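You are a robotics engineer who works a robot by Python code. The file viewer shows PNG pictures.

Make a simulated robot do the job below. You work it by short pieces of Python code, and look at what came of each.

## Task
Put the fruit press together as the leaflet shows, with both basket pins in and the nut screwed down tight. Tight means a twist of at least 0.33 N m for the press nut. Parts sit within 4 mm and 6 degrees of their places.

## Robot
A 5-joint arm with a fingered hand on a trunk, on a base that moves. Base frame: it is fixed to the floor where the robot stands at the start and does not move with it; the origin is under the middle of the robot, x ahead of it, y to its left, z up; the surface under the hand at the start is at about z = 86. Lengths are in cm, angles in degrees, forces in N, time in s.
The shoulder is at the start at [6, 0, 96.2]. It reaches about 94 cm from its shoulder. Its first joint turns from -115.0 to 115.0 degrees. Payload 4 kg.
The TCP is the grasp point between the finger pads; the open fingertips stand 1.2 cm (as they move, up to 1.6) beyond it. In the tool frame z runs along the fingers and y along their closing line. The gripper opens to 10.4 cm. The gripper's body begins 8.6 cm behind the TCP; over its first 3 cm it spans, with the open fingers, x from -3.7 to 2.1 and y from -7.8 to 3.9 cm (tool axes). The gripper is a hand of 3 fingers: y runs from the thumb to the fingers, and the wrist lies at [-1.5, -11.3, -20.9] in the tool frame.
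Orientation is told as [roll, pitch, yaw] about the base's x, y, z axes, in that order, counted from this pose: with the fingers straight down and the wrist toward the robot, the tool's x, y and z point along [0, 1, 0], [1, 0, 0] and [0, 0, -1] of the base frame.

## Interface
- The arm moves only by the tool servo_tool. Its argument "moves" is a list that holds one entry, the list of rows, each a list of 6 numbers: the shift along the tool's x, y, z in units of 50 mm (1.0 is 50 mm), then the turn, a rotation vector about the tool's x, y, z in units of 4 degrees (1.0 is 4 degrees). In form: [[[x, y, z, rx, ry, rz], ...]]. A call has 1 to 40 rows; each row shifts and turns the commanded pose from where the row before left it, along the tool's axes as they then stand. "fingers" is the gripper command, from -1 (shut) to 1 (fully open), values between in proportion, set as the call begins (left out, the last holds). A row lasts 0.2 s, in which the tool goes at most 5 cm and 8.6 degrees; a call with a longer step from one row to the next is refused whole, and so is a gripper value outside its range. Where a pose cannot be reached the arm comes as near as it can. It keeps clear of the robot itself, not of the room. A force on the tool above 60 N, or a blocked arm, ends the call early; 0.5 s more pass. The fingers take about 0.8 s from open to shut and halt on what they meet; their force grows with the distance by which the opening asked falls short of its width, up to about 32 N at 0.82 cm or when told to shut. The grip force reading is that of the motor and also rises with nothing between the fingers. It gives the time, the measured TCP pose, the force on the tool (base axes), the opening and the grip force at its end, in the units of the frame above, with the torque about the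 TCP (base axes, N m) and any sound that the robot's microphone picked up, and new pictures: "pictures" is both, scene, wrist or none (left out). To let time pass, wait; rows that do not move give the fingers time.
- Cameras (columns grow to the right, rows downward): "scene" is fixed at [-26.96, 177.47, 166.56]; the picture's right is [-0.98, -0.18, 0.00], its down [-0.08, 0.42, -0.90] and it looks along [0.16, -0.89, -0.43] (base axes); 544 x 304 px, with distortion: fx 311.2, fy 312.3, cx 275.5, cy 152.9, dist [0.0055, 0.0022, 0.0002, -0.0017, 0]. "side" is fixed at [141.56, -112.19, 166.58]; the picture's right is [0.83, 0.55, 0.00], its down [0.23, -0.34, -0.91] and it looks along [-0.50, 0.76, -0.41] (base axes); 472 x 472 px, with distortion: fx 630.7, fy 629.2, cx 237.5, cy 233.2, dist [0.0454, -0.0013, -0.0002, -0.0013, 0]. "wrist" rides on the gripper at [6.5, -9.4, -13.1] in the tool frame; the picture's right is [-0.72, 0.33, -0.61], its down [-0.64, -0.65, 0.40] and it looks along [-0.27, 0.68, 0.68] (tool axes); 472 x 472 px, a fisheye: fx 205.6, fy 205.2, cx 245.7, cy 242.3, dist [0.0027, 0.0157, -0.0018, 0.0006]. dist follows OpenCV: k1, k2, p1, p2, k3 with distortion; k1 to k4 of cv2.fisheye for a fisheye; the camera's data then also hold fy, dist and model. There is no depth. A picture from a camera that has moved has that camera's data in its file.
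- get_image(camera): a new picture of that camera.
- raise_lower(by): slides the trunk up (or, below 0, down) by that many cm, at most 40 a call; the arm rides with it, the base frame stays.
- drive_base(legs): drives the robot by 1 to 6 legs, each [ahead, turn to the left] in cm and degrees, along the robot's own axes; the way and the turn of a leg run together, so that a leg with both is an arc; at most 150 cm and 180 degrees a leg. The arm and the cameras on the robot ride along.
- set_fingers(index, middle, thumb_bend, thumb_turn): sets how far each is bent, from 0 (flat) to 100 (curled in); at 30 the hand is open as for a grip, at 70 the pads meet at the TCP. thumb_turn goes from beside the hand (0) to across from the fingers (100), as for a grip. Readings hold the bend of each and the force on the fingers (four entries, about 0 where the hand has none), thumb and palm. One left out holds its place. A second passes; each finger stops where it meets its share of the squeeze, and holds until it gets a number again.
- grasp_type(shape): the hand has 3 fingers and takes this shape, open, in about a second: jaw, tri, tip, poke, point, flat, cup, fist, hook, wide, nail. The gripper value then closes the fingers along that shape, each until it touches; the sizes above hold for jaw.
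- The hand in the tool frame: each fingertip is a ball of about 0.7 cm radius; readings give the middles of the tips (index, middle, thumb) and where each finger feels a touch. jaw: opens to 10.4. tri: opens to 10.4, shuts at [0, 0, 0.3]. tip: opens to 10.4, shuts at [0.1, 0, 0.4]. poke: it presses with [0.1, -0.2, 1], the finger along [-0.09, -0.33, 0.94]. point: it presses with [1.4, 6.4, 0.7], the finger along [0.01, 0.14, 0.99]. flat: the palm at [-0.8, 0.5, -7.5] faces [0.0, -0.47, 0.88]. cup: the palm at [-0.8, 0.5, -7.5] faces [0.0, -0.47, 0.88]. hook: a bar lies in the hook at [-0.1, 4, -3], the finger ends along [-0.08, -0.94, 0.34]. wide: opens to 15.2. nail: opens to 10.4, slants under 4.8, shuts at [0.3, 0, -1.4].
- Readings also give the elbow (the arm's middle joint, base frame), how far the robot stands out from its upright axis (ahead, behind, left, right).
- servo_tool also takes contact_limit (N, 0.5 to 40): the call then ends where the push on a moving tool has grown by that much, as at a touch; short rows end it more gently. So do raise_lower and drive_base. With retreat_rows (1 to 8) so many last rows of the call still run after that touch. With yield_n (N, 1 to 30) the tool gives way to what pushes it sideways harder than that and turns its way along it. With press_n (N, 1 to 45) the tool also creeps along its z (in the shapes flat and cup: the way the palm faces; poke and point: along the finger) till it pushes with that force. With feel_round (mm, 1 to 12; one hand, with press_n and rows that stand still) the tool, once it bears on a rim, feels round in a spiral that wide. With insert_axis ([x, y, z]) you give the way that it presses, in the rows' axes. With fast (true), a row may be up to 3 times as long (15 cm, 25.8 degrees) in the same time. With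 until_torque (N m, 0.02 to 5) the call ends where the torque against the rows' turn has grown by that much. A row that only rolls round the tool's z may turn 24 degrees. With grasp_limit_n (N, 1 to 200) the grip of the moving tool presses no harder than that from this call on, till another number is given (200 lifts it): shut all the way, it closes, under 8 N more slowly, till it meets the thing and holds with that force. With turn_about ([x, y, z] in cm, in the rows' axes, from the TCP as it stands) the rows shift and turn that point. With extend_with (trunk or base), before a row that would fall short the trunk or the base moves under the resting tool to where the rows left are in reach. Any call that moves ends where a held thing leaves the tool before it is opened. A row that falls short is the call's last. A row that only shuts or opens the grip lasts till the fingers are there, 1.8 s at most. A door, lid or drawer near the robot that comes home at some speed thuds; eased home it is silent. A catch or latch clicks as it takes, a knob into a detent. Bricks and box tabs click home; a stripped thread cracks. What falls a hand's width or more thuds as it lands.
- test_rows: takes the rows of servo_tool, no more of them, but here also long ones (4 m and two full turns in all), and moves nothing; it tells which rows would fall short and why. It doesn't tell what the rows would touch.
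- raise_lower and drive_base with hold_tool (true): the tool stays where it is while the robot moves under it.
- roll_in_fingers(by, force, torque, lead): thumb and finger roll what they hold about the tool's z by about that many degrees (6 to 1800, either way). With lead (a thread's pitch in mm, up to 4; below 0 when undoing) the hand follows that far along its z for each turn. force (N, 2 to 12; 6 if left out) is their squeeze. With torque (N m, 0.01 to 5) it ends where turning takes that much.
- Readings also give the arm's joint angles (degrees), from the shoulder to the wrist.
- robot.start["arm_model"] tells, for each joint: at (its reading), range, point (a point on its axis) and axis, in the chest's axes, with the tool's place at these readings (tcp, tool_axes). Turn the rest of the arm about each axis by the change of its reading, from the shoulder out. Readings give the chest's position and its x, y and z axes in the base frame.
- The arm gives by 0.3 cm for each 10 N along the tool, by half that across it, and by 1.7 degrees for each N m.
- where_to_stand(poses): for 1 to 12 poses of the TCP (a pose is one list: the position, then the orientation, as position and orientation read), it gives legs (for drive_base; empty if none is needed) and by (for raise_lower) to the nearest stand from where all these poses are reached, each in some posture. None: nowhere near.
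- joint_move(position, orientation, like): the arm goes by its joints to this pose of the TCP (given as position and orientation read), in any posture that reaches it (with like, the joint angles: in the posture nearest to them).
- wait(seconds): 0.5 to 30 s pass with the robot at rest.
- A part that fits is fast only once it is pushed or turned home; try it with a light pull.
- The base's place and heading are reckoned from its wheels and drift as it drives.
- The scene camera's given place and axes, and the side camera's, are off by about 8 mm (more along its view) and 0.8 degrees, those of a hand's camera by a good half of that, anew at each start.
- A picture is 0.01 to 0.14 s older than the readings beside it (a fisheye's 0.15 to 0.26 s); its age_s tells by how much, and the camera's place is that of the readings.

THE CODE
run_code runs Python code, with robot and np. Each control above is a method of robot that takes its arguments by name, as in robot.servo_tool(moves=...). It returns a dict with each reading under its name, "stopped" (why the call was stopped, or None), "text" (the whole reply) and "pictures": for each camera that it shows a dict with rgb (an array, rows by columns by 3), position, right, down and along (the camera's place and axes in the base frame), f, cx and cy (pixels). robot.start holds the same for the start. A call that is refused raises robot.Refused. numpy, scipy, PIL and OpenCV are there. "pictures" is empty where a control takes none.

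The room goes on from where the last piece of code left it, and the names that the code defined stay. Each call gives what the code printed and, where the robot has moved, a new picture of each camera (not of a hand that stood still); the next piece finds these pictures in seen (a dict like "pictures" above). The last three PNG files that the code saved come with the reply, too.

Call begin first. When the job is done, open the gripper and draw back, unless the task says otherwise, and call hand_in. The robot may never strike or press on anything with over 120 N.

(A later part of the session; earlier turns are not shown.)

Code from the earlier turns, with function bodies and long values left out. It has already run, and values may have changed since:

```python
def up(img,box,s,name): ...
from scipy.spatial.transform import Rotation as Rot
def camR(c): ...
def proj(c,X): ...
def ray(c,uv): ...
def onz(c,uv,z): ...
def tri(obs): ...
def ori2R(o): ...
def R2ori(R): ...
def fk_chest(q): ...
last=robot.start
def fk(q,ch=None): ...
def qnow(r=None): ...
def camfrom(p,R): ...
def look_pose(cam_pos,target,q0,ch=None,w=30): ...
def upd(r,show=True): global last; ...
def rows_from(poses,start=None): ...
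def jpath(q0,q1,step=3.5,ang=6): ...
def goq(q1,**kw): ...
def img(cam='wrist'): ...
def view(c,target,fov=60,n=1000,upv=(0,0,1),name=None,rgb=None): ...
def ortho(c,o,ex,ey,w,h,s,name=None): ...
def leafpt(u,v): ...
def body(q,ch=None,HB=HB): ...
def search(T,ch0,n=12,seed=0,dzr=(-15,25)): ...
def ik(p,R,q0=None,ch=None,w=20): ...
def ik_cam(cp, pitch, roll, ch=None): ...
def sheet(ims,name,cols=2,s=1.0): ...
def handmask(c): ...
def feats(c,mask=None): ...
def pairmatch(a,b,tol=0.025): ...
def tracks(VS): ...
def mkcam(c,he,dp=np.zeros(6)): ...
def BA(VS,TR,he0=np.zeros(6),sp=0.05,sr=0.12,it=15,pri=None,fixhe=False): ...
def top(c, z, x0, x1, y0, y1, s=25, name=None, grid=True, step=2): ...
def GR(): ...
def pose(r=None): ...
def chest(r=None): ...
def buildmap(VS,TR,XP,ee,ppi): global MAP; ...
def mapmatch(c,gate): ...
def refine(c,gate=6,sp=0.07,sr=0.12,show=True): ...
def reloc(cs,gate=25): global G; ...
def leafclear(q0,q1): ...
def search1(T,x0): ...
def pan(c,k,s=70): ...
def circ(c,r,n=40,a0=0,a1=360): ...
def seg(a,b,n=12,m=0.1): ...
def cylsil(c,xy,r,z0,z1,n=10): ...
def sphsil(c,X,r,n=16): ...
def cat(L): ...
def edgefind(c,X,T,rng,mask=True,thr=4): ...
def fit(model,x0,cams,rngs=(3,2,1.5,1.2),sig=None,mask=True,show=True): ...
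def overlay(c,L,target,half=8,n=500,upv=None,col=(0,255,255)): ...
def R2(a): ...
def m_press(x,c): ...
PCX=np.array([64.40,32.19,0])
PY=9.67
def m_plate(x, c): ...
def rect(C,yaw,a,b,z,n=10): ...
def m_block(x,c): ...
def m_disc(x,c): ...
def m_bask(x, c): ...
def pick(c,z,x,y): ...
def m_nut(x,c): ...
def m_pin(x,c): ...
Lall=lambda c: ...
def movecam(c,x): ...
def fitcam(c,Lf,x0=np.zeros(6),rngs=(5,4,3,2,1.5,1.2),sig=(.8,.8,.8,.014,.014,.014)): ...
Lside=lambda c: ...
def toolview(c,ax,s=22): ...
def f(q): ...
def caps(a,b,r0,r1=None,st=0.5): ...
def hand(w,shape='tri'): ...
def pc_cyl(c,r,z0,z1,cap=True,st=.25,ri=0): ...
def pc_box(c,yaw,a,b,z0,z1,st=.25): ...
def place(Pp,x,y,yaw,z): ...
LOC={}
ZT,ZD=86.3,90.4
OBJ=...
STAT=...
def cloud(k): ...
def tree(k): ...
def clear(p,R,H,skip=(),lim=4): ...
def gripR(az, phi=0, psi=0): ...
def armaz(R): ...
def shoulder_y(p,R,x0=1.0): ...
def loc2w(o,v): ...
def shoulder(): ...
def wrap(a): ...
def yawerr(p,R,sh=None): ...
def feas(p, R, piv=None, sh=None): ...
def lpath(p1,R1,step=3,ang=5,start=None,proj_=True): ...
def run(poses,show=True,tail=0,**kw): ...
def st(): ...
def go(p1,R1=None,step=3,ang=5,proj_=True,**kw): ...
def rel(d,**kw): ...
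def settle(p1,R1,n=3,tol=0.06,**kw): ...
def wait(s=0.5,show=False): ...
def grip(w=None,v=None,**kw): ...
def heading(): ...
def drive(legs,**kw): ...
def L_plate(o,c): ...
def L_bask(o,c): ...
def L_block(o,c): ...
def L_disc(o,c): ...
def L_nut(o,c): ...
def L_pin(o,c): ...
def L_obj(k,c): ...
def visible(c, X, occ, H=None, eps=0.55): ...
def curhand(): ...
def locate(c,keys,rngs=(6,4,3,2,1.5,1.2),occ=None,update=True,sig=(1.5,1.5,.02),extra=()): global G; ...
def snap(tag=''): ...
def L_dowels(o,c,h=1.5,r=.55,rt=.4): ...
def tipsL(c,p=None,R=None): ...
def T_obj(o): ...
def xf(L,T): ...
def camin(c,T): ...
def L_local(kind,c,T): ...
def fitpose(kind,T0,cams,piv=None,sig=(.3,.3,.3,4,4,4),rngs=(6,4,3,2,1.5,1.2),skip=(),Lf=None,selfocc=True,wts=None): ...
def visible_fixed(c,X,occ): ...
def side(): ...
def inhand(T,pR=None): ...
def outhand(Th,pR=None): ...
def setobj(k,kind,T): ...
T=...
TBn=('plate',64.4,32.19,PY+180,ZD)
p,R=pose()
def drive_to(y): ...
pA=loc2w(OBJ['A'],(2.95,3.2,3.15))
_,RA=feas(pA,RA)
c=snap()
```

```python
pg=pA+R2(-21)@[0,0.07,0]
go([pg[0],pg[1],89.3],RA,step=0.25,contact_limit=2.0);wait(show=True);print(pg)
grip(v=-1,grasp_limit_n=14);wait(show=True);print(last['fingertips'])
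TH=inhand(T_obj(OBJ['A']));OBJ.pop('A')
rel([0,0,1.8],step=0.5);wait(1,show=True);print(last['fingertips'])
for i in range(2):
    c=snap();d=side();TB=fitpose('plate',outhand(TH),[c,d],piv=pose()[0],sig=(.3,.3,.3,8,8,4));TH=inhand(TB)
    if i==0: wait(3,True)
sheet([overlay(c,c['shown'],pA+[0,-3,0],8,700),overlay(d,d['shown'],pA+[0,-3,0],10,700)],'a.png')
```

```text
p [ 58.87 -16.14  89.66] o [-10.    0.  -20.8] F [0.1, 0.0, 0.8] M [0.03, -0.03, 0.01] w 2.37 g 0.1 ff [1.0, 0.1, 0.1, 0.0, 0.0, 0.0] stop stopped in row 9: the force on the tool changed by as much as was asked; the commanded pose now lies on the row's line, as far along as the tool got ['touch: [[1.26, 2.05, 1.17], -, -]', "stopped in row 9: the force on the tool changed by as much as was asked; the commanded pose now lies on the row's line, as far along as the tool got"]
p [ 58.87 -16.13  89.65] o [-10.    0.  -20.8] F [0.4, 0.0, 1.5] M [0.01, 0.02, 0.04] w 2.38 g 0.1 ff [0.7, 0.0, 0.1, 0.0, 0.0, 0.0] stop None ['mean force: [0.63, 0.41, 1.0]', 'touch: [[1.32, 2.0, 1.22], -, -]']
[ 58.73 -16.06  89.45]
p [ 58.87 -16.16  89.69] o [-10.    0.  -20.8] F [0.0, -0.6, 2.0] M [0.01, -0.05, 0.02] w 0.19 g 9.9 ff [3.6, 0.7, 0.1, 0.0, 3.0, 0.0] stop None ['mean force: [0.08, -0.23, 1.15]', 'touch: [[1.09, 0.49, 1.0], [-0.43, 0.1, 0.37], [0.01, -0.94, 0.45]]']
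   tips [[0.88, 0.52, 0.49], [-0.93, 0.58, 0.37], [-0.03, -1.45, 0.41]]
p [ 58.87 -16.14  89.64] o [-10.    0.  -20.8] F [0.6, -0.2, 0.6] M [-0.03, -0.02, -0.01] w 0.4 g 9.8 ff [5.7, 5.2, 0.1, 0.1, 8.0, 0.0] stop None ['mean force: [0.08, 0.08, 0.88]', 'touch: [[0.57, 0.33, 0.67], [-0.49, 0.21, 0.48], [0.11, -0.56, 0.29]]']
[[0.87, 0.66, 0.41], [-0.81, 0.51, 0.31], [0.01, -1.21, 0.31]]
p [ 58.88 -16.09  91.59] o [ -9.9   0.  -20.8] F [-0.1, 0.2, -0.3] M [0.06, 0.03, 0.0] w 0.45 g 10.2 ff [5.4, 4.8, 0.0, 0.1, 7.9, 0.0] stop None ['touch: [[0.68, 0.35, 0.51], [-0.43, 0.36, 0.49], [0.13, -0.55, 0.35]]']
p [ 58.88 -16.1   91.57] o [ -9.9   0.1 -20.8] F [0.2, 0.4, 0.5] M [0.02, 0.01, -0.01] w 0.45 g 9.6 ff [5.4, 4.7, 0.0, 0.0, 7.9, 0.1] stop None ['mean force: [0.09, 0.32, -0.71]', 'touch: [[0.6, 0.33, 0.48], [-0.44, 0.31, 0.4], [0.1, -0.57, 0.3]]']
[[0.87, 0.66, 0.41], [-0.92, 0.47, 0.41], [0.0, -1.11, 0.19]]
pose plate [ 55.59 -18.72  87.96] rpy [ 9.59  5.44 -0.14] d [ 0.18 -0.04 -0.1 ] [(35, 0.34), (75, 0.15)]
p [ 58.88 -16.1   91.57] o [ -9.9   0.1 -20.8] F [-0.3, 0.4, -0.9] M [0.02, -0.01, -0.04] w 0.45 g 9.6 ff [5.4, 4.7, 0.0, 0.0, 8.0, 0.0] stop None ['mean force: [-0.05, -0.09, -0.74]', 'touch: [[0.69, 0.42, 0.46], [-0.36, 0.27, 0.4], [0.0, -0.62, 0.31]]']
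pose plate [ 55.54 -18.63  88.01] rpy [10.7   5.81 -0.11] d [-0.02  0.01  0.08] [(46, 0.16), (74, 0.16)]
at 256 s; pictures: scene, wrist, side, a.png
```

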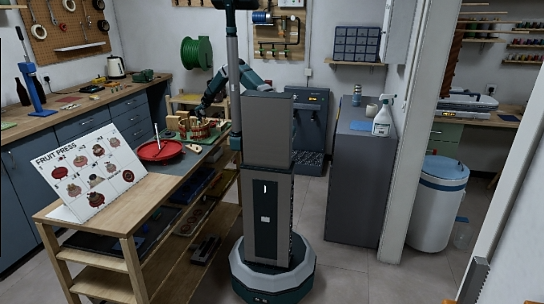

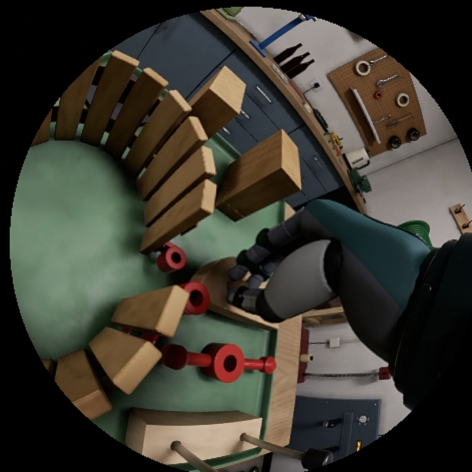

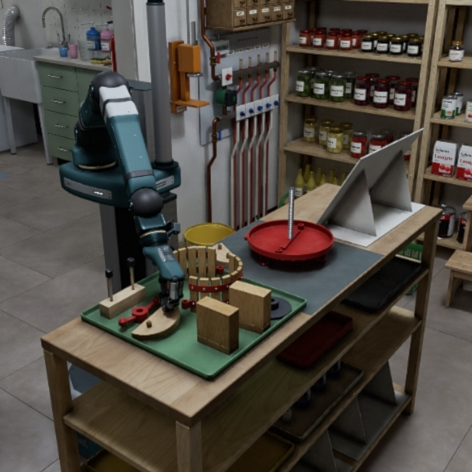

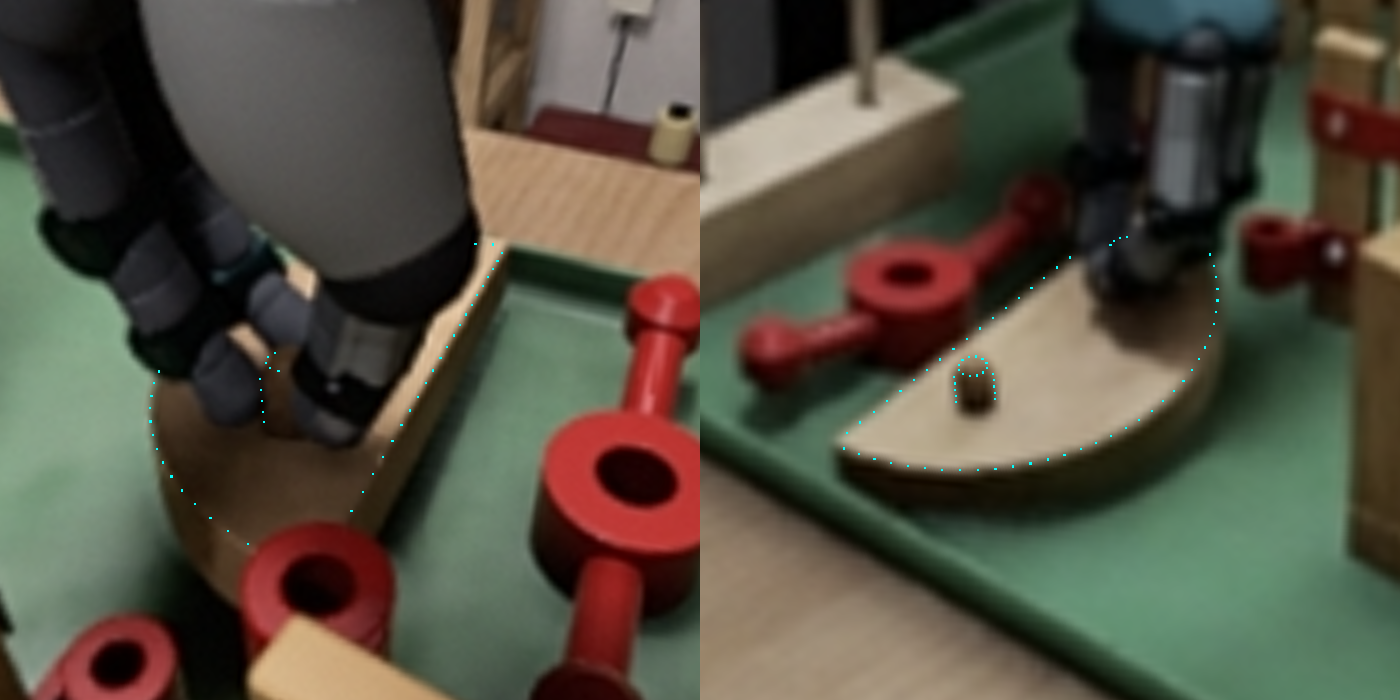

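```python
p,R=pose();go([p[0],p[1],89.55],R,step=0.4,contact_limit=3);wait(show=True)
grip(v=-1,grasp_limit_n=22);wait(1,show=True);print(last['fingertips'])
c=snap();d=side();TB=fitpose('plate',T_obj(('plate',55.9,-19.35,0,ZT)),[c,d],piv=pose()[0],sig=(.3,.3,.3,8,8,4));TH=inhand(TB)
rel([0,0,2.5],step=0.5);wait(1,show=True);print(last['fingertips'])
c=snap();d=side();TB=fitpose('plate',outhand(TH),[c,d],piv=pose()[0],sig=(.3,.3,.3,8,8,4),rngs=(8,6,4,3,2,1.5,1.2));TH=inhand(TB)
sheet([overlay(c,c['shown'],pA+[0,-3,0],8,700),overlay(d,d['shown'],pA+[0,-3,0],10,700)],'a.png')
```

```text
p [ 58.89 -16.19  89.58] o [-10.    0.  -20.8] F [-0.3, 0.5, 1.4] M [-0.03, -0.03, 0.04] w 0.45 g 11.5 ff [5.5, 6.2, 0.0, 0.0, 9.0, 0.0] stop stopped in row 6: the force on the tool changed by as much as was asked; the commanded pose now lies on the row's line, as far along as the tool got ['touch: [[0.51, 0.32, 0.35], [-0.48, 0.23, 0.28], [0.05, -0.57, 0.12]]', "stopped in row 6: the force on the tool changed by as much as was asked; the commanded pose now lies on the row's line, as far along as the tool got"]
p [ 58.9  -16.19  89.63] o [-10.    0.  -20.8] F [-0.6, 0.3, 2.0] M [0.0, -0.01, -0.02] w 0.23 g 9.5 ff [5.9, 6.1, 0.0, 0.0, 7.9, 0.1] stop None ['mean force: [0.1, 0.25, 1.28]', 'touch: [[0.5, 0.28, 0.52], [-0.49, 0.22, 0.41], [0.1, -0.66, 0.36]]']
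p [ 58.69 -16.13  89.6 ] o [-10.    0.  -20.8] F [-0.5, 0.4, 1.7] M [-0.03, -0.07, -0.02] w 0.16 g 15.8 ff [9.0, 10.2, 0.0, 0.1, 13.8, 0.1] stop None ['mean force: [-0.04, 0.24, 1.74]', 'touch: [[0.5, 0.27, 0.38], [-0.52, 0.2, 0.41], [0.0, -0.66, 0.24]]']
   tips [[0.85, 0.56, 0.45], [-0.87, 0.4, 0.27], [-0.12, -1.1, 0.26]]
p [ 58.8  -16.04  89.79] o [-10.   -0.2 -20.9] F [-0.2, 0.3, 2.1] M [0.11, -0.06, 0.02] w 0.02 g 21.9 ff [31.0, 29.6, 0.0, 0.1, 16.9, 0.0] stop None ['mean force: [-0.61, -0.03, 2.2]', 'touch: [[0.42, 0.69, 0.45], [-0.58, 0.18, 0.27], [-0.12, -0.3, 0.35]]']
[[0.59, 0.92, 0.48], [-1.03, -0.24, 0.07], [-0.13, -0.88, 0.29]]
pose plate [ 55.68 -19.12  86.33] rpy [-0.41  0.56 -4.37] d [ 0.06  0.02 -0.02] [(33, 0.12), (71, 0.22)]
p [ 58.8  -16.08  89.79] o [ -9.9   0.1 -20.7] F [-0.7, 0.1, -0.1] M [0.01, 0.0, -0.01] w 0.0 g 22.2 ff [0.1, 0.1, 0.1, 0.1, 0.0, 0.0] stop stopped in row 2: the held thing left the tool; the commanded pose is now the measured one ['stopped in row 2: the held thing left the tool; the commanded pose is now the measured one']
p [ 58.81 -16.08  89.82] o [ -9.9   0.  -20.7] F [-0.2, 0.5, -0.5] M [-0.02, -0.03, 0.0] w 0.0 g 22.0 ff [0.0, 0.1, 0.1, 0.0, 0.0, 0.1] stop None ['mean force: [0.1, -0.11, 0.05]']
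[[0.97, 0.35, 0.4], [-1.02, -0.53, 0.0], [0.03, 0.18, -0.13]]
pose plate [ 56.17 -19.24  86.37] rpy [  0.01   1.11 -15.34] d [ 1.03 -0.77  0.01] [(32, 0.26), (76, 0.14)]
at 262 s; pictures: scene, wrist, side, a.png
```

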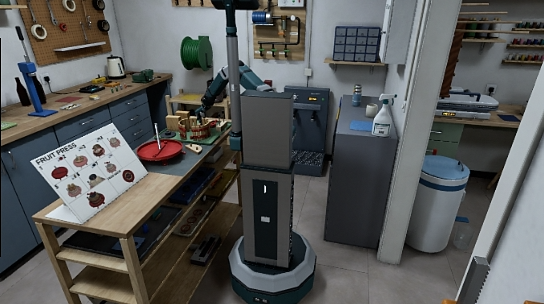

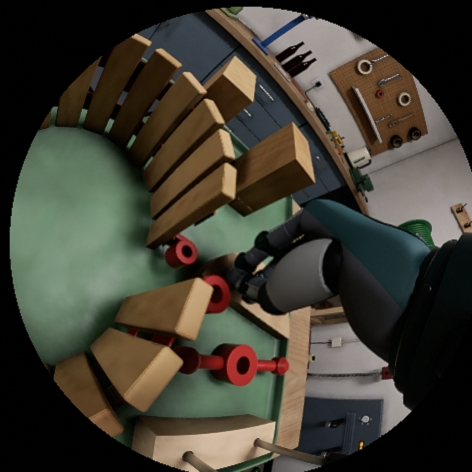

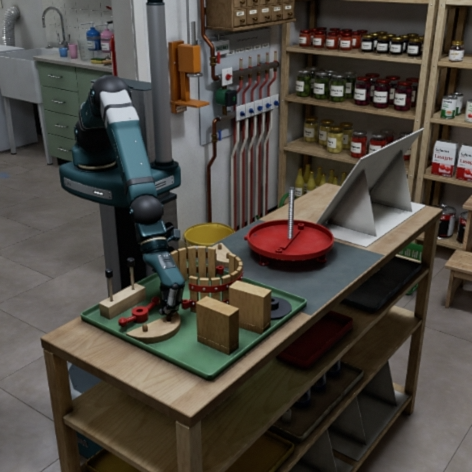

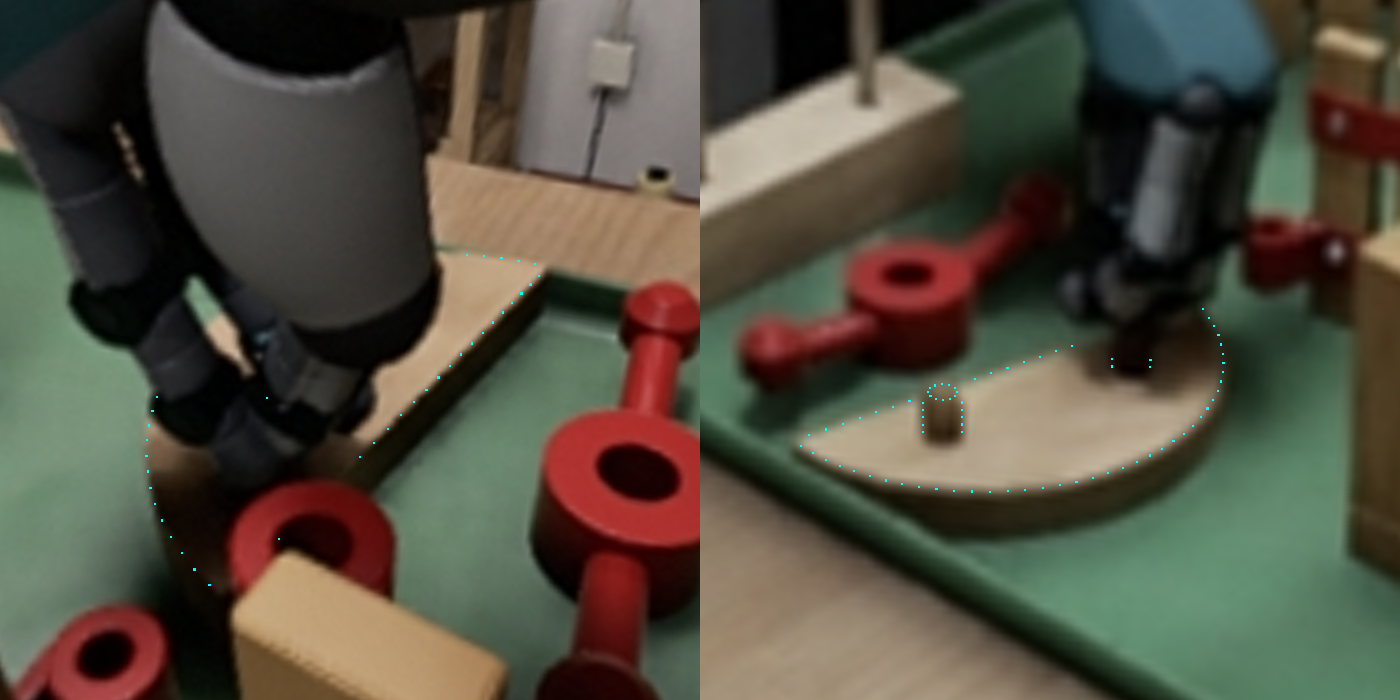

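```python
rel([0,0,3],step=0.6,contact_limit=4)
rel([0,0,8],step=2);upd(robot.grasp_type(shape='jaw'),False);grip(7.5,grasp_limit_n=20);wait()
c=snap();locate(c,['K1','K2','nut','B1','B2','holder'],rngs=(2,1.5,1.2));d=side()
T=fitpose('plate',T_obj(('plate',56.17,-19.24,-15.3,ZT)),[c,d],sig=(.4,.4,.03,.05,.05,4));setobj('A','plate',T)
overlay(c,c['shown'],(58,-20,88),12,800).save('a.png')
ya=OBJ['A'][3]
for phi in (8,12,20,28):
  for ly in (0,1.5,2.2):
    R=gripR(ya,phi);lg=((.9+np.sqrt(6.97**2-ly**2))/2,ly,1.65);p=loc2w(OBJ['A'],lg)
    print('phi',phi,'ly',ly,'pick sh',round(shoulder_y(p,R,0)),clear(p,R,hand(7.2,'jaw'),['A'],1.5))
    for off in (2.2,):
        T=('plate',*(PCX+R2(PY)@[off,0,0])[:2],PY,ZD);R_=R2(PY-ya)@R;p_=loc2w(T,lg);print('    off',off,round(shoulder_y(p_,R_,2)),clear(p_,R_,hand(6.7,'jaw'),[],2))
```

```text
p [ 58.78 -16.09  92.79] o [ -9.9   0.1 -20.7] F [-0.5, 0.1, -0.3] M [-0.02, 0.0, 0.02] w 0.0 g 21.7 ff [0.0, 0.0, 0.0, 0.1, 0.0, 0.0] stop None 
p [ 58.64 -16.25 100.73] o [-10.   -0.1 -20.8] F [0.6, -0.3, 0.1] M [0.0, 0.01, -0.01] w 0.0 g 22.1 ff [0.1, 0.0, 0.0, 0.0, 0.0, 0.0] stop None 
p [ 58.65 -16.25 100.73] o [-10.    0.  -20.8] F [-0.4, 0.7, 0.3] M [0.04, -0.02, 0.0] w 7.37 g 0.1 ff [0.0, 0.0, 0.0, 0.1, 0.0, 0.0] stop None ['mean force: [-0.18, -0.18, -0.08]']
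   tips [[0.54, 4.32, 0.44], [-1.04, 4.41, 0.38], [0.01, -4.39, 0.28]]
locate n 452 med 0.18 shift [0.01 0.02] yaw 0.08 dz 0.12 tilt [0.   0.03]
pose plate [ 56.21 -19.25  86.31] rpy [  0.     0.   -15.91] d [ 0.04 -0.01  0.01] [(96, 0.17), (98, 0.19)]
A [ 56.21 -19.25 -15.91  86.31]
phi 8 ly 0 pick sh 9 {'nut': (1.34, (0.0, -4.3, 0.3))}
    off 2.2 33 {'press': (-3.26, (-1.6, -6.6, -14.6))}
phi 8 ly 1.5 pick sh 10 {}
    off 2.2 35 {'press': (-2.26, (-1.6, -6.3, -14.2))}
phi 8 ly 2.2 pick sh 11 {}
    off 2.2 36 {'press': (-1.55, (-1.6, -6.3, -14.2))}
phi 12 ly 0 pick sh 16 {'nut': (1.35, (0.0, -4.3, 0.3))}
    off 2.2 40 {'press': (-2.77, (-1.6, -6.3, -14.2))}
phi 12 ly 1.5 pick sh 18 {}
    off 2.2 41 {'press': (-1.27, (-1.6, -6.3, -14.2))}
phi 12 ly 2.2 pick sh 18 {}
    off 2.2 42 {'press': (-0.56, (-1.6, -6.3, -14.2))}
phi 20 ly 0 pick sh 31 {'B2': (0.86, (6.9, -9.8, -13.8)), 'nut': (1.35, (0.0, -4.3, 0.3))}
    off 2.2 52 {'press': (-0.8, (-1.6, -6.3, -14.2))}
phi 20 ly 1.5 pick sh 33 {'B2': (1.45, (6.9, -9.8, -13.8))}
    off 2.2 53 {'press': (0.57, (-1.1, 4.7, -0.3))}
phi 20 ly 2.2 pick sh 34 {}
    off 2.2 54 {'press': (0.49, (0.0, -4.1, 0.3))}
phi 28 ly 0 pick sh 48 {'B2': (0.24, (6.9, -9.8, -13.8)), 'nut': (1.35, (0.0, -4.3, -0.1))}
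    off 2.2 63 {'press': (0.58, (-1.1, 4.7, -0.3))}
phi 28 ly 1.5 pick sh 50 {'nut': (1.49, (0.0, -4.3, 0.3))}
    off 2.2 64 {'press': (0.59, (0.0, -4.1, 0.3))}
phi 28 ly 2.2 pick sh 50 {}
    off 2.2 64 {'press': (0.5, (0.0, -4.1, 0.3))}
at 268 s; pictures: scene, wrist, side, a.png
```

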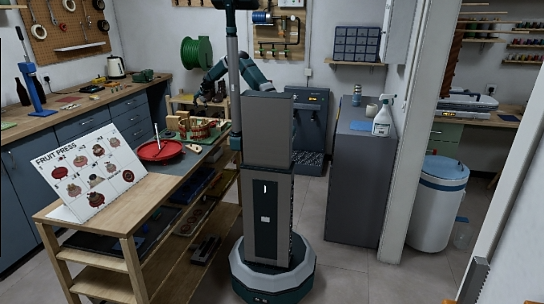

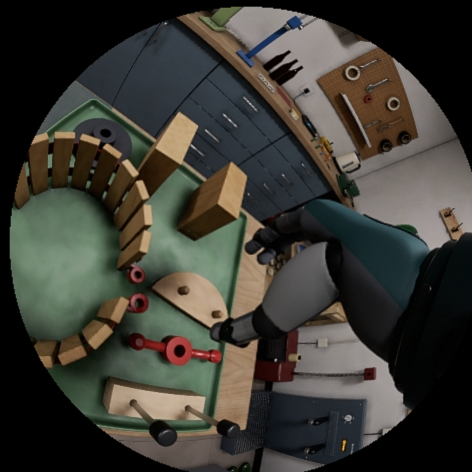

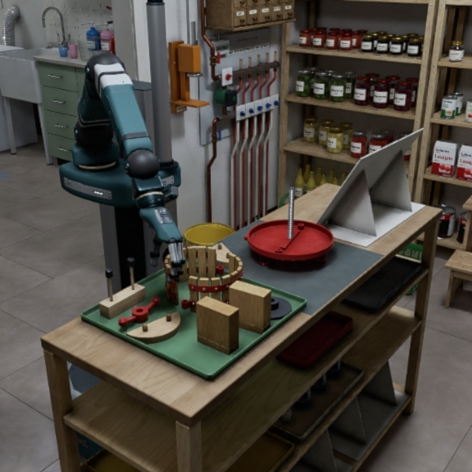

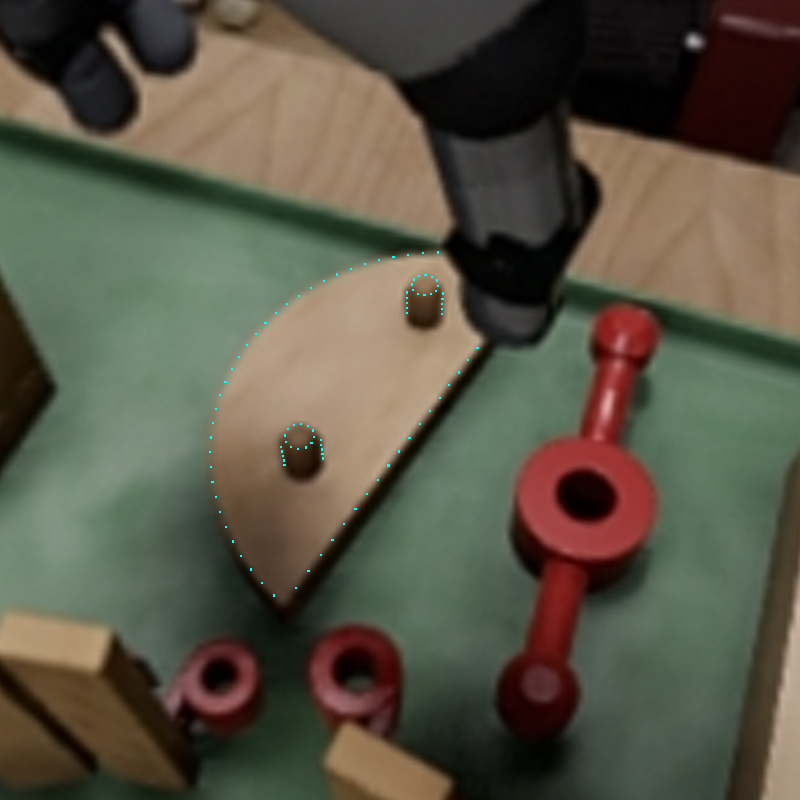

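```python
def pathclear(poses,H,skip=(),held=None,lim=2.5):
    o={}
    for p,R in poses:
        for k,v in clear(p,R,H,skip,lim).items():
            if k not in o or v[0]<o[k][0]:o[k]=v+(tuple(float(x) for x in p.round(1)),)
        if held:
            T=outhand(held[1],(p,R));X=(LOC[held[0]][::3]@T[1].T+T[0])
            for k in list(STAT)+list(OBJ):
                if k in skip: continue
                dd=tree(k).query(X,distance_upper_bound=lim)[0].min()
                if dd<lim and('h_'+k not in o or dd<o['h_'+k][0]):o['h_'+k]=(round(float(dd),2),tuple(float(x) for x in p.round(1)))
    return o
lgA=(3.87,1.5,1.5);RA=gripR(ya,21);pA=loc2w(OBJ['A'],lgA)
T=('plate',*(PCX+R2(PY)@[2.2,0,0])[:2],PY,ZD);R_=R2(PY-ya)@RA;p_=loc2w(T,lgA)
print(pathclear([(p_+[0,0,z],R_) for z in np.arange(0,20,.5)],hand(6.7,'jaw')))
print(pathclear([(pA+[0,0,z],RA) for z in np.arange(0,20,.5)],hand(7.3,'jaw'),['A']))
rel([0,0,8]);sy=shoulder_y(pA,RA,1.5);print(sy,ik(pA,RA,ch=(chest()[0]+[.6,sy-shoulder()[1],0],chest()[1])))
drive_to(sy)
go(pA+[0,0,14],RA);wait();c=snap();locate(c,['A','K1','K2','nut','B1','B2','disc','holder'])
print(R2ori(feas(pA,RA)[1]),R2ori(RA))
```

```text
{'press': (0.46, (-1.1, 5.0, -0.6), (70.1, 34.7, 91.9))}
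{'B2': (1.29, (6.9, -9.8, -13.8), (60.3, -18.9, 87.8)), 'K2': (2.44, (-1.2, 6.0, -3.8), (60.3, -18.9, 87.8)), 'nut': (1.47, (0.0, -4.4, 0.3), (60.3, -18.9, 87.8))}
p [ 58.79 -16.14 108.68] o [ -9.8  -0.1 -21.1] F [0.0, -0.6, -1.0] M [0.01, 0.01, 0.0] w 7.45 g 0.0 ff [0.0, 0.0, 0.1, 0.0, 0.1, 0.0] stop None 
33.77900384343493 (array([-51.6 ,  71.98,  47.54,  18.67, -32.53]), np.float64(0.0002882563912053111), np.float64(0.005069566114949888))
drive None base [  1.82  39.85 115.02] heading -93.02 shoulder [ 1.5  33.86] []
p [ 60.49 -19.02 101.96] o [-20.8   0.2 -16.1] F [0.4, -0.6, 0.6] M [0.0, -0.02, 0.0] w 7.45 g 0.0 ff [0.0, 0.1, 0.0, 0.0, 0.1, 0.0] stop None 
locate n 510 med 0.19 shift [0.09 0.09] yaw 0.03 dz -0.03 tilt [-0.06  0.04]
[-21.     0.   -16.09] [-21.     0.   -15.91]
at 273 s; pictures: scene, wrist, side
```

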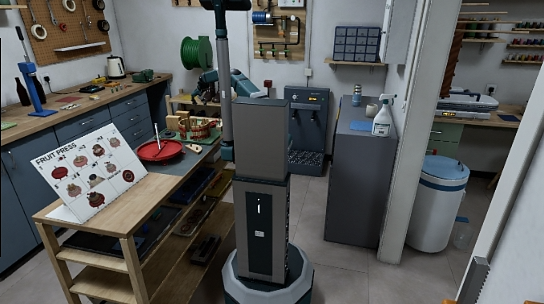

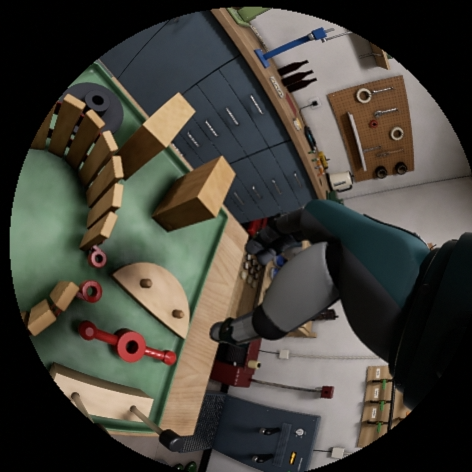

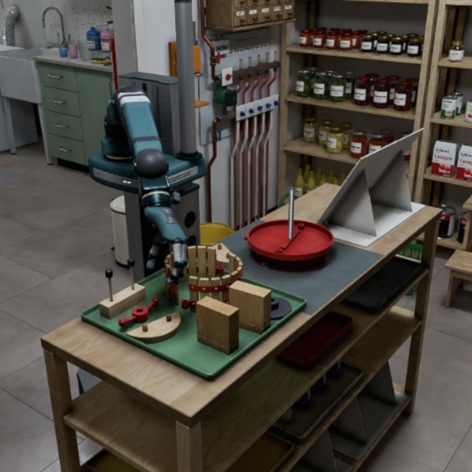

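```python
go(pA+[0,0,4],RA,step=1.5,contact_limit=3);wait();c=snap();locate(c,['A','K1','K2','nut'],rngs=(2,1.5,1.2))
go(pA,RA,step=.8,contact_limit=3);wait(show=True);print(pA)
c=snap();d=side()
sheet([overlay(c,L_obj('A',c)+tipsL(c),pA,8,700),overlay(d,L_obj('A',d)+tipsL(d,*pose()),pA+[-3,3,6],16,700)],'a.png')
```

```text
p [ 60.33 -18.8   91.71] o [-20.8   0.1 -16. ] F [1.3, -0.6, 0.4] M [0.02, 0.0, 0.01] w 7.45 g 0.0 ff [0.0, 0.1, 0.0, 0.1, 0.0, 0.1] stop None 
locate n 231 med 0.18 shift [ 0.02 -0.16] yaw 0.13 dz 0.11 tilt [ 0.03 -0.03]
p [ 60.36 -18.95  87.88] o [-21.   -0.2 -16. ] F [-0.5, 0.9, 1.7] M [-0.01, -0.05, -0.01] w 7.45 g 0.0 ff [0.9, 0.1, 0.0, 0.0, 0.0, 0.1] stop stopped in row 5: the force on the tool changed by as much as was asked; the commanded pose now lies on the row's line, as far along as the tool got ['touch: [[1.0, 4.74, 1.06], -, -]', "stopped in row 5: the force on the tool changed by as much as was asked; the commanded pose now lies on the row's line, as far along as the tool got"]
p [ 60.39 -18.95  88.09] o [-21.   -0.3 -16. ] F [-0.3, -0.3, 2.2] M [0.02, -0.09, 0.0] w 7.69 g 0.0 ff [1.8, 0.0, 0.0, 0.1, 0.0, 0.0] stop None ['mean force: [-0.25, -0.02, 1.97]', 'touch: [[1.0, 4.89, 1.2], -, -]']
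[ 60.35 -18.86  87.81]
at 281 s; pictures: scene, wrist, side, a.png
```

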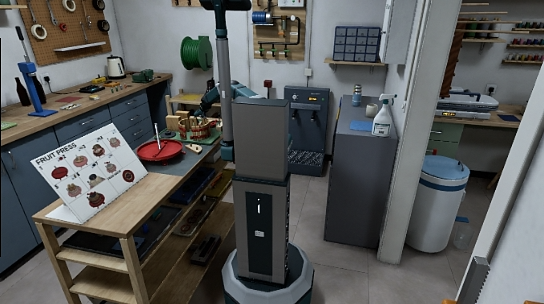

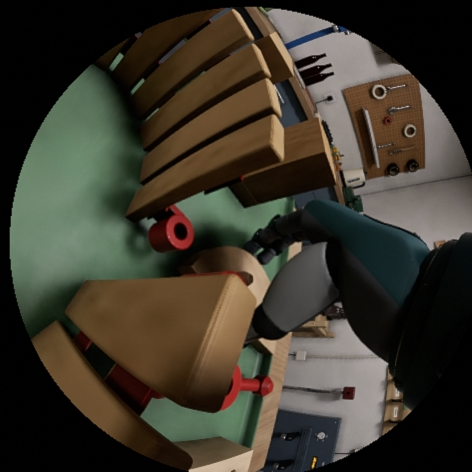

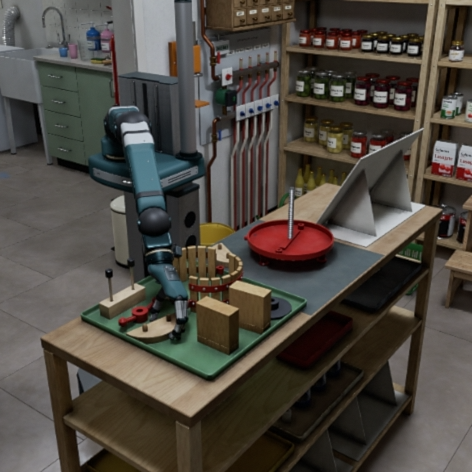

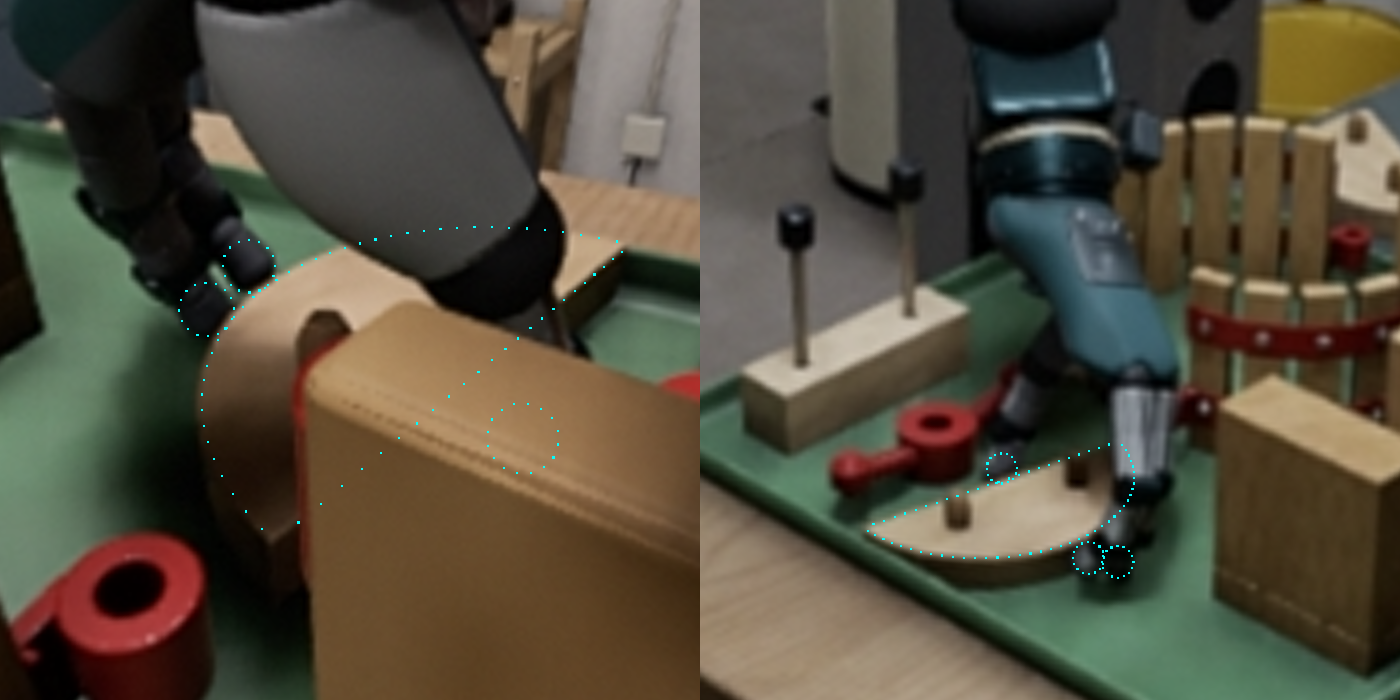

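```python
TH=inhand(T_obj(OBJ['A']));oA=OBJ.pop('A')
grip(v=-1,grasp_limit_n=16);wait(1,show=True);print(last['fingertips'])
rel([0,0,2.2],step=0.5);wait(1,show=True);print(last['fingertips'])
c=snap();d=side();TB=fitpose('plate',outhand(TH),[c,d],piv=pose()[0],sig=(.3,.3,.3,8,8,4),rngs=(8,6,4,3,2,1.5,1.2));TH=inhand(TB)
sheet([overlay(c,c['shown'],pA+[0,-1,2],8,700),overlay(d,d['shown'],pA+[0,-1,2],10,700)],'a.png')
```

```text
p [ 60.44 -18.93  88.09] o [-21.   -0.3 -16. ] F [0.8, 0.3, 1.8] M [0.0, -0.12, 0.03] w 5.98 g 3.4 ff [2.7, 0.1, 0.0, 0.0, 0.6, 0.1] stop None ['mean force: [0.38, -0.18, 1.64]', 'touch: [[0.83, 3.22, 1.06], -, [0.02, -3.29, 0.25]]']
   tips [[0.59, 3.21, 0.49], [-1.09, 3.62, 0.35], [0.0, -4.0, 0.33]]
p [ 60.43 -18.94  88.08] o [-21.   -0.3 -16. ] F [1.9, 0.6, 1.8] M [-0.03, -0.09, 0.01] w 5.42 g 16.3 ff [12.0, 5.2, 0.0, 0.0, 15.0, 0.0] stop None ['mean force: [0.48, -0.26, 2.09]', 'touch: [[0.53, 2.8, 0.58], [-1.11, 2.93, 0.46], [0.06, -3.23, 0.27]]']
[[0.59, 3.1, 0.36], [-1.08, 3.42, 0.41], [0.11, -3.65, 0.27]]
p [ 60.28 -18.95  90.  ] o [-21.   -0.2 -16. ] F [0.3, 0.1, -0.8] M [0.03, 0.0, 0.05] w 5.38 g 16.1 ff [9.6, 5.1, 0.1, 0.1, 15.2, 0.1] stop None ['touch: [[0.5, 2.55, 0.37], [-1.09, 2.94, 0.38], [0.06, -3.15, 0.29]]']
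p [ 60.27 -18.95  89.97] o [-21.   -0.2 -16. ] F [-0.7, 0.0, 0.4] M [0.01, -0.02, 0.0] w 5.38 g 15.5 ff [9.7, 5.1, 0.0, 0.0, 15.2, 0.0] stop None ['mean force: [0.05, -0.12, -0.9]', 'touch: [[0.5, 2.59, 0.41], [-1.15, 2.87, 0.35], [0.12, -3.13, 0.34]]']
[[0.59, 3.1, 0.36], [-1.08, 3.42, 0.41], [0.11, -3.65, 0.27]]
pose plate [ 55.92 -19.2   88.37] rpy [  0.5   -0.35 -16.36] d [-0.19  0.    0.22] [(66, 0.25), (79, 0.2)]
at 286 s; pictures: scene, wrist, side, a.png
```

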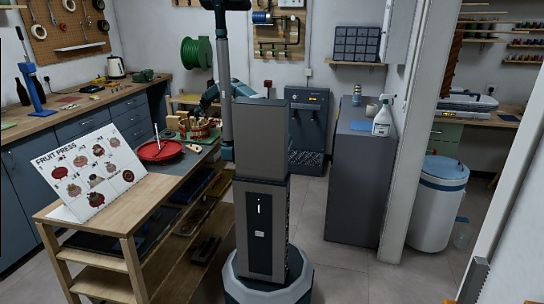

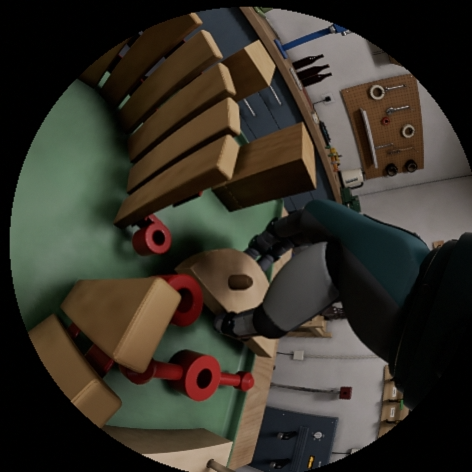

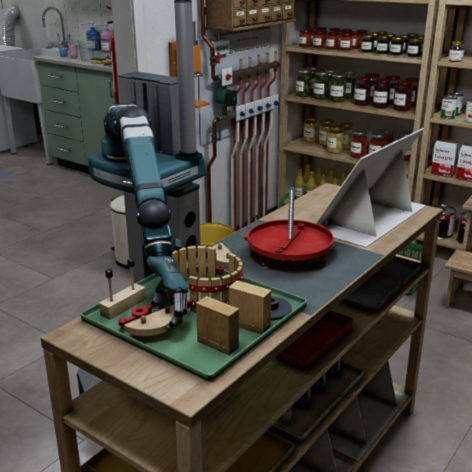

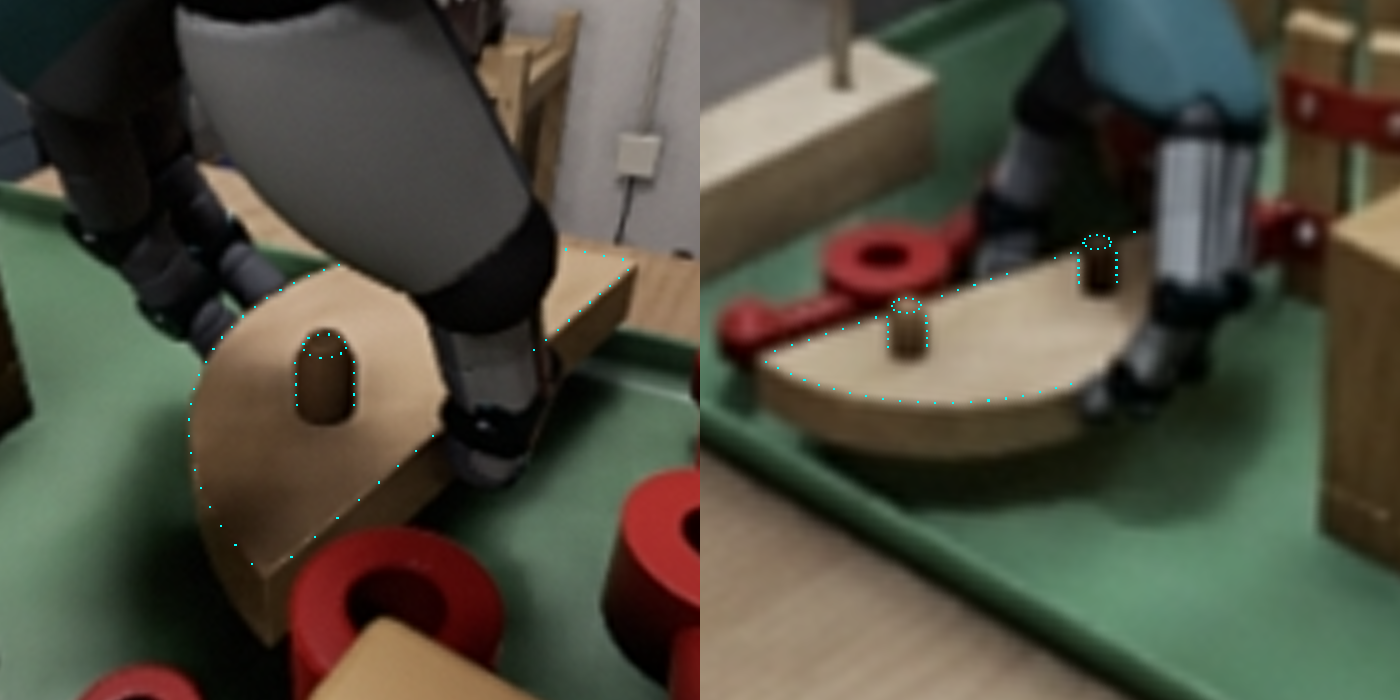

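```python
def tool_for(Tobj,TH):
    R=Tobj[1]@TH[1].T;return Tobj[0]-R@TH[0],R
def heldcloud(kind): 
    T=outhand(TH);return LOC[kind]@T[1].T+T[0]
p,R=pose();go([p[0],p[1],111],R,step=2)
Tt=T_obj(('plate',*(PCX+R2(PY)@[2.2,0,0])[:2],PY,90.1));pT,RT=tool_for(Tt,TH);sy=shoulder_y(pT,RT,2.5);print(pT,R2ori(RT),sy)
go([62,0,111],R,step=2.5)
drive_to(sy)
go([pT[0],pT[1],111],RT,step=2.5);wait()
c=snap();reloc(c);locate(c,['press'],extra=[heldcloud('plate')]);sh0=c['shown']
d=side();TB=fitpose('plate',outhand(TH),[c,d],piv=pose()[0]);TH=inhand(TB)
pT,RT=tool_for(Tt,TH);print(pT,R2ori(RT),yawerr(pT,RT),ik(*feas(pT,RT)))
overlay(c,c['shown']+sh0,(66,32,100),18,900).save('a.png')
```

```text
p [ 60.27 -18.89 111.17] o [-21.   -0.2 -15.9] F [-0.6, 0.0, -1.2] M [-0.02, 0.0, 0.01] w 5.32 g 15.7 ff [10.3, 4.8, 0.0, 0.1, 15.2, 0.0] stop None ['touch: [[0.55, 2.68, 0.45], [-0.98, 2.85, 0.42], [0.1, -3.17, 0.34]]']
[70.38 34.71 91.66] [-21.5    0.16  10.04] 54.843747825144746
p [ 62.11  -0.07 110.84] o [-21.1  -0.5  -3.4] F [-0.2, 0.5, -0.8] M [-0.03, -0.01, 0.02] w 5.29 g 16.2 ff [10.3, 4.8, 0.0, 0.1, 15.3, 0.0] stop None ['touch: [[0.51, 2.72, 0.4], [-1.06, 2.9, 0.42], [0.16, -3.19, 0.32]]']
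drive None base [  2.71  60.81 115.07] heading -92.77 shoulder [ 2.42 54.81] ['touch: [[0.53, 2.74, 0.41], [-1.02, 2.95, 0.42], [0.13, -3.21, 0.23]]']
p [ 70.41  34.7  111.16] o [-21.5   0.1  10.1] F [0.4, -0.8, 0.2] M [0.01, -0.01, 0.01] w 5.3 g 15.6 ff [10.3, 4.9, 0.0, 0.0, 15.2, 0.1] stop None ['touch: [[0.51, 2.77, 0.41], [-0.95, 2.9, 0.4], [0.13, -3.25, 0.34]]']
reloc n 33 inl 21 med 0.34 G [-0.28 -0.25] 0.36 tcp shift [-0.29 -0.07  0.  ]
locate n 212 med 0.16 shift [0.12 0.11] yaw -0.1 dz -0.05 tilt [-0.01  0.  ]
pose plate [ 66.43  32.75 109.36] rpy [-0.32  0.3   8.98] d [ 0.06  0.06 -0.16] [(61, 0.16), (94, 0.2)]
[70.32 34.64 91.82] [-21.18  -0.21  10.65] -1.6930096186847408 (array([-76.73,  52.49,  79.46,   5.97, -32.59]), np.float64(0.002975236568093017), np.float64(0.046989842382855515))
at 295 s; pictures: scene, wrist, side, a.png
```

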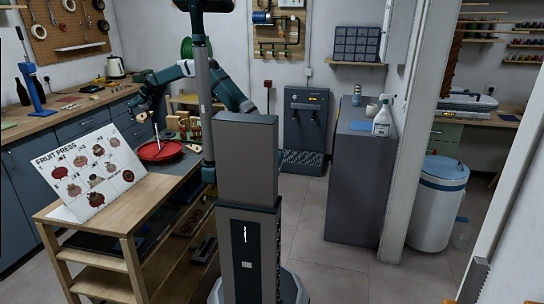

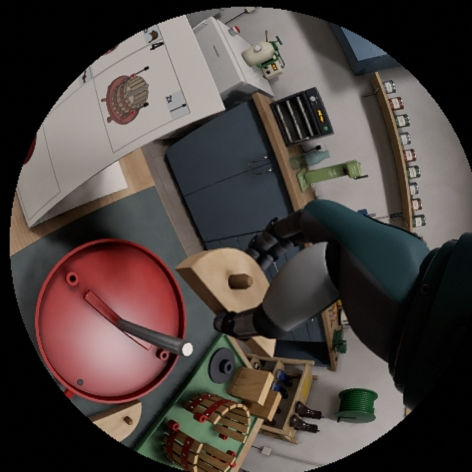

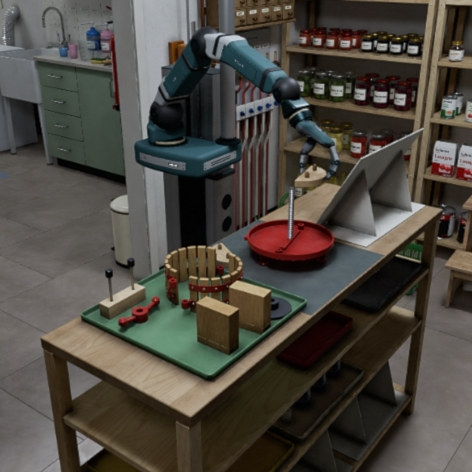

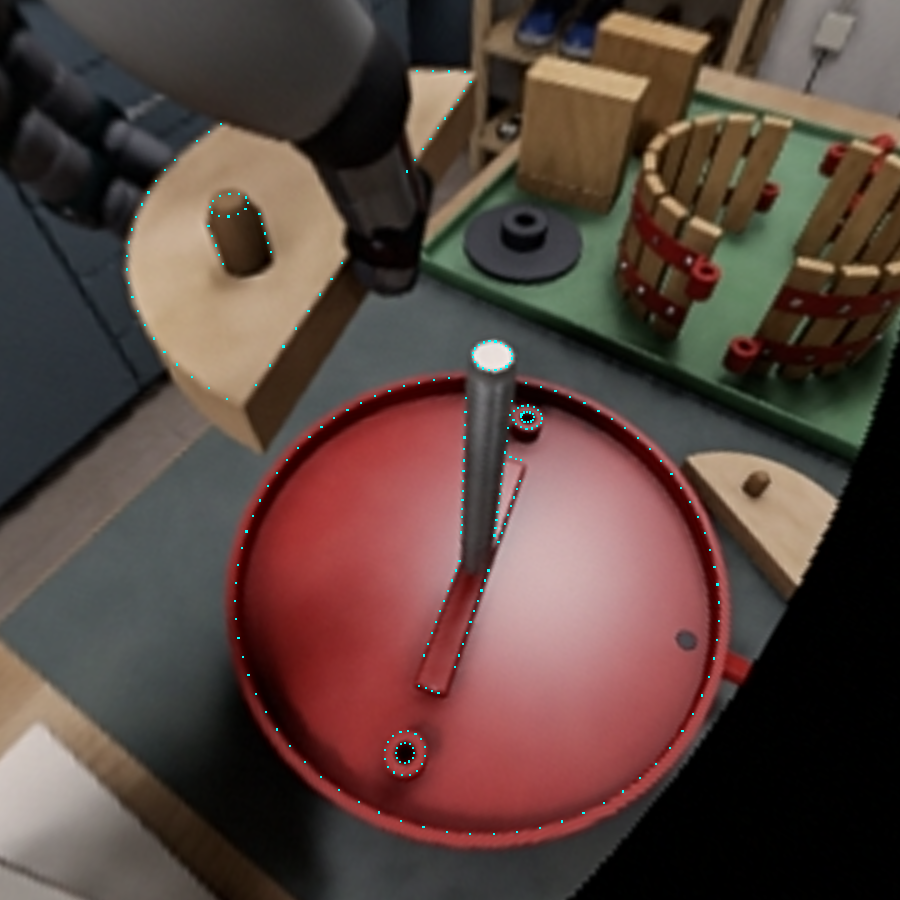

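```python
pT,RT=feas(pT,RT,piv=Tt[0]+Tt[1]@[3.5,0,0])
print(pathclear([(pT+[0,0,z],RT) for z in np.arange(0,19,.5)],hand(6.0,'jaw')))
go([pT[0],pT[1],98],RT,step=1.5,contact_limit=3);wait()
c=snap();locate(c,['press'],rngs=(2,1.5,1.2),extra=[heldcloud('plate')])
if not last['stopped']:
    go([pT[0],pT[1],93],RT,step=1,contact_limit=3);wait()
c=snap();locate(c,['press'],rngs=(2,1.5,1.2),extra=[heldcloud('plate')]);sh0=c['shown'];d=side();TB=fitpose('plate',outhand(TH),[c,d],piv=pose()[0]);TH=inhand(TB)
def inpress(T): return R2(-PY)@(T[0]-PCX),Rot.from_matrix(R2(-PY)@T[1]).as_euler('xyz',degrees=True)
print(inpress(TB))
sheet([overlay(c,c['shown']+sh0,(68,33,92),12,700),overlay(d,d['shown'],(66,33,99),16,700)],'a.png')
```

```text
{'press': (0.44, (-1.1, 4.7, -0.6), (70.4, 34.6, 91.8))}
p [70.29 34.58 97.91] o [-21.1  -0.2   9.3] F [0.0, 0.3, -0.2] M [0.01, -0.01, -0.01] w 5.25 g 15.6 ff [10.3, 5.1, 0.0, 0.0, 16.1, 0.0] stop None ['touch: [[0.49, 2.74, 0.4], [-1.08, 2.88, 0.47], [0.05, -3.21, 0.32]]']
locate n 177 med 0.28 shift [-0.06 -0.12] yaw -0.03 dz -0.04 tilt [0.03 0.01]
p [70.16 34.5  93.  ] o [-21.1  -0.3   9.2] F [1.1, 0.0, -0.6] M [0.02, -0.04, 0.02] w 5.25 g 16.0 ff [10.6, 4.7, 0.0, 0.0, 15.6, 0.0] stop None ['touch: [[0.47, 2.7, 0.38], [-1.1, 2.92, 0.37], [-0.04, -3.23, 0.3]]']
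locate n 152 med 0.32 shift [-0.04  0.09] yaw -0.05 dz -0.03 tilt [ 0.02 -0.01]
pose plate [66.46 32.68 91.31] rpy [1.28 0.21 8.51] d [0.12 0.06 0.07] [(64, 0.16), (95, 0.16)]
(array([ 2.11,  0.14, 91.31]), array([ 1.28,  0.21, -1.16]))
at 304 s; pictures: scene, wrist, side, a.png
```

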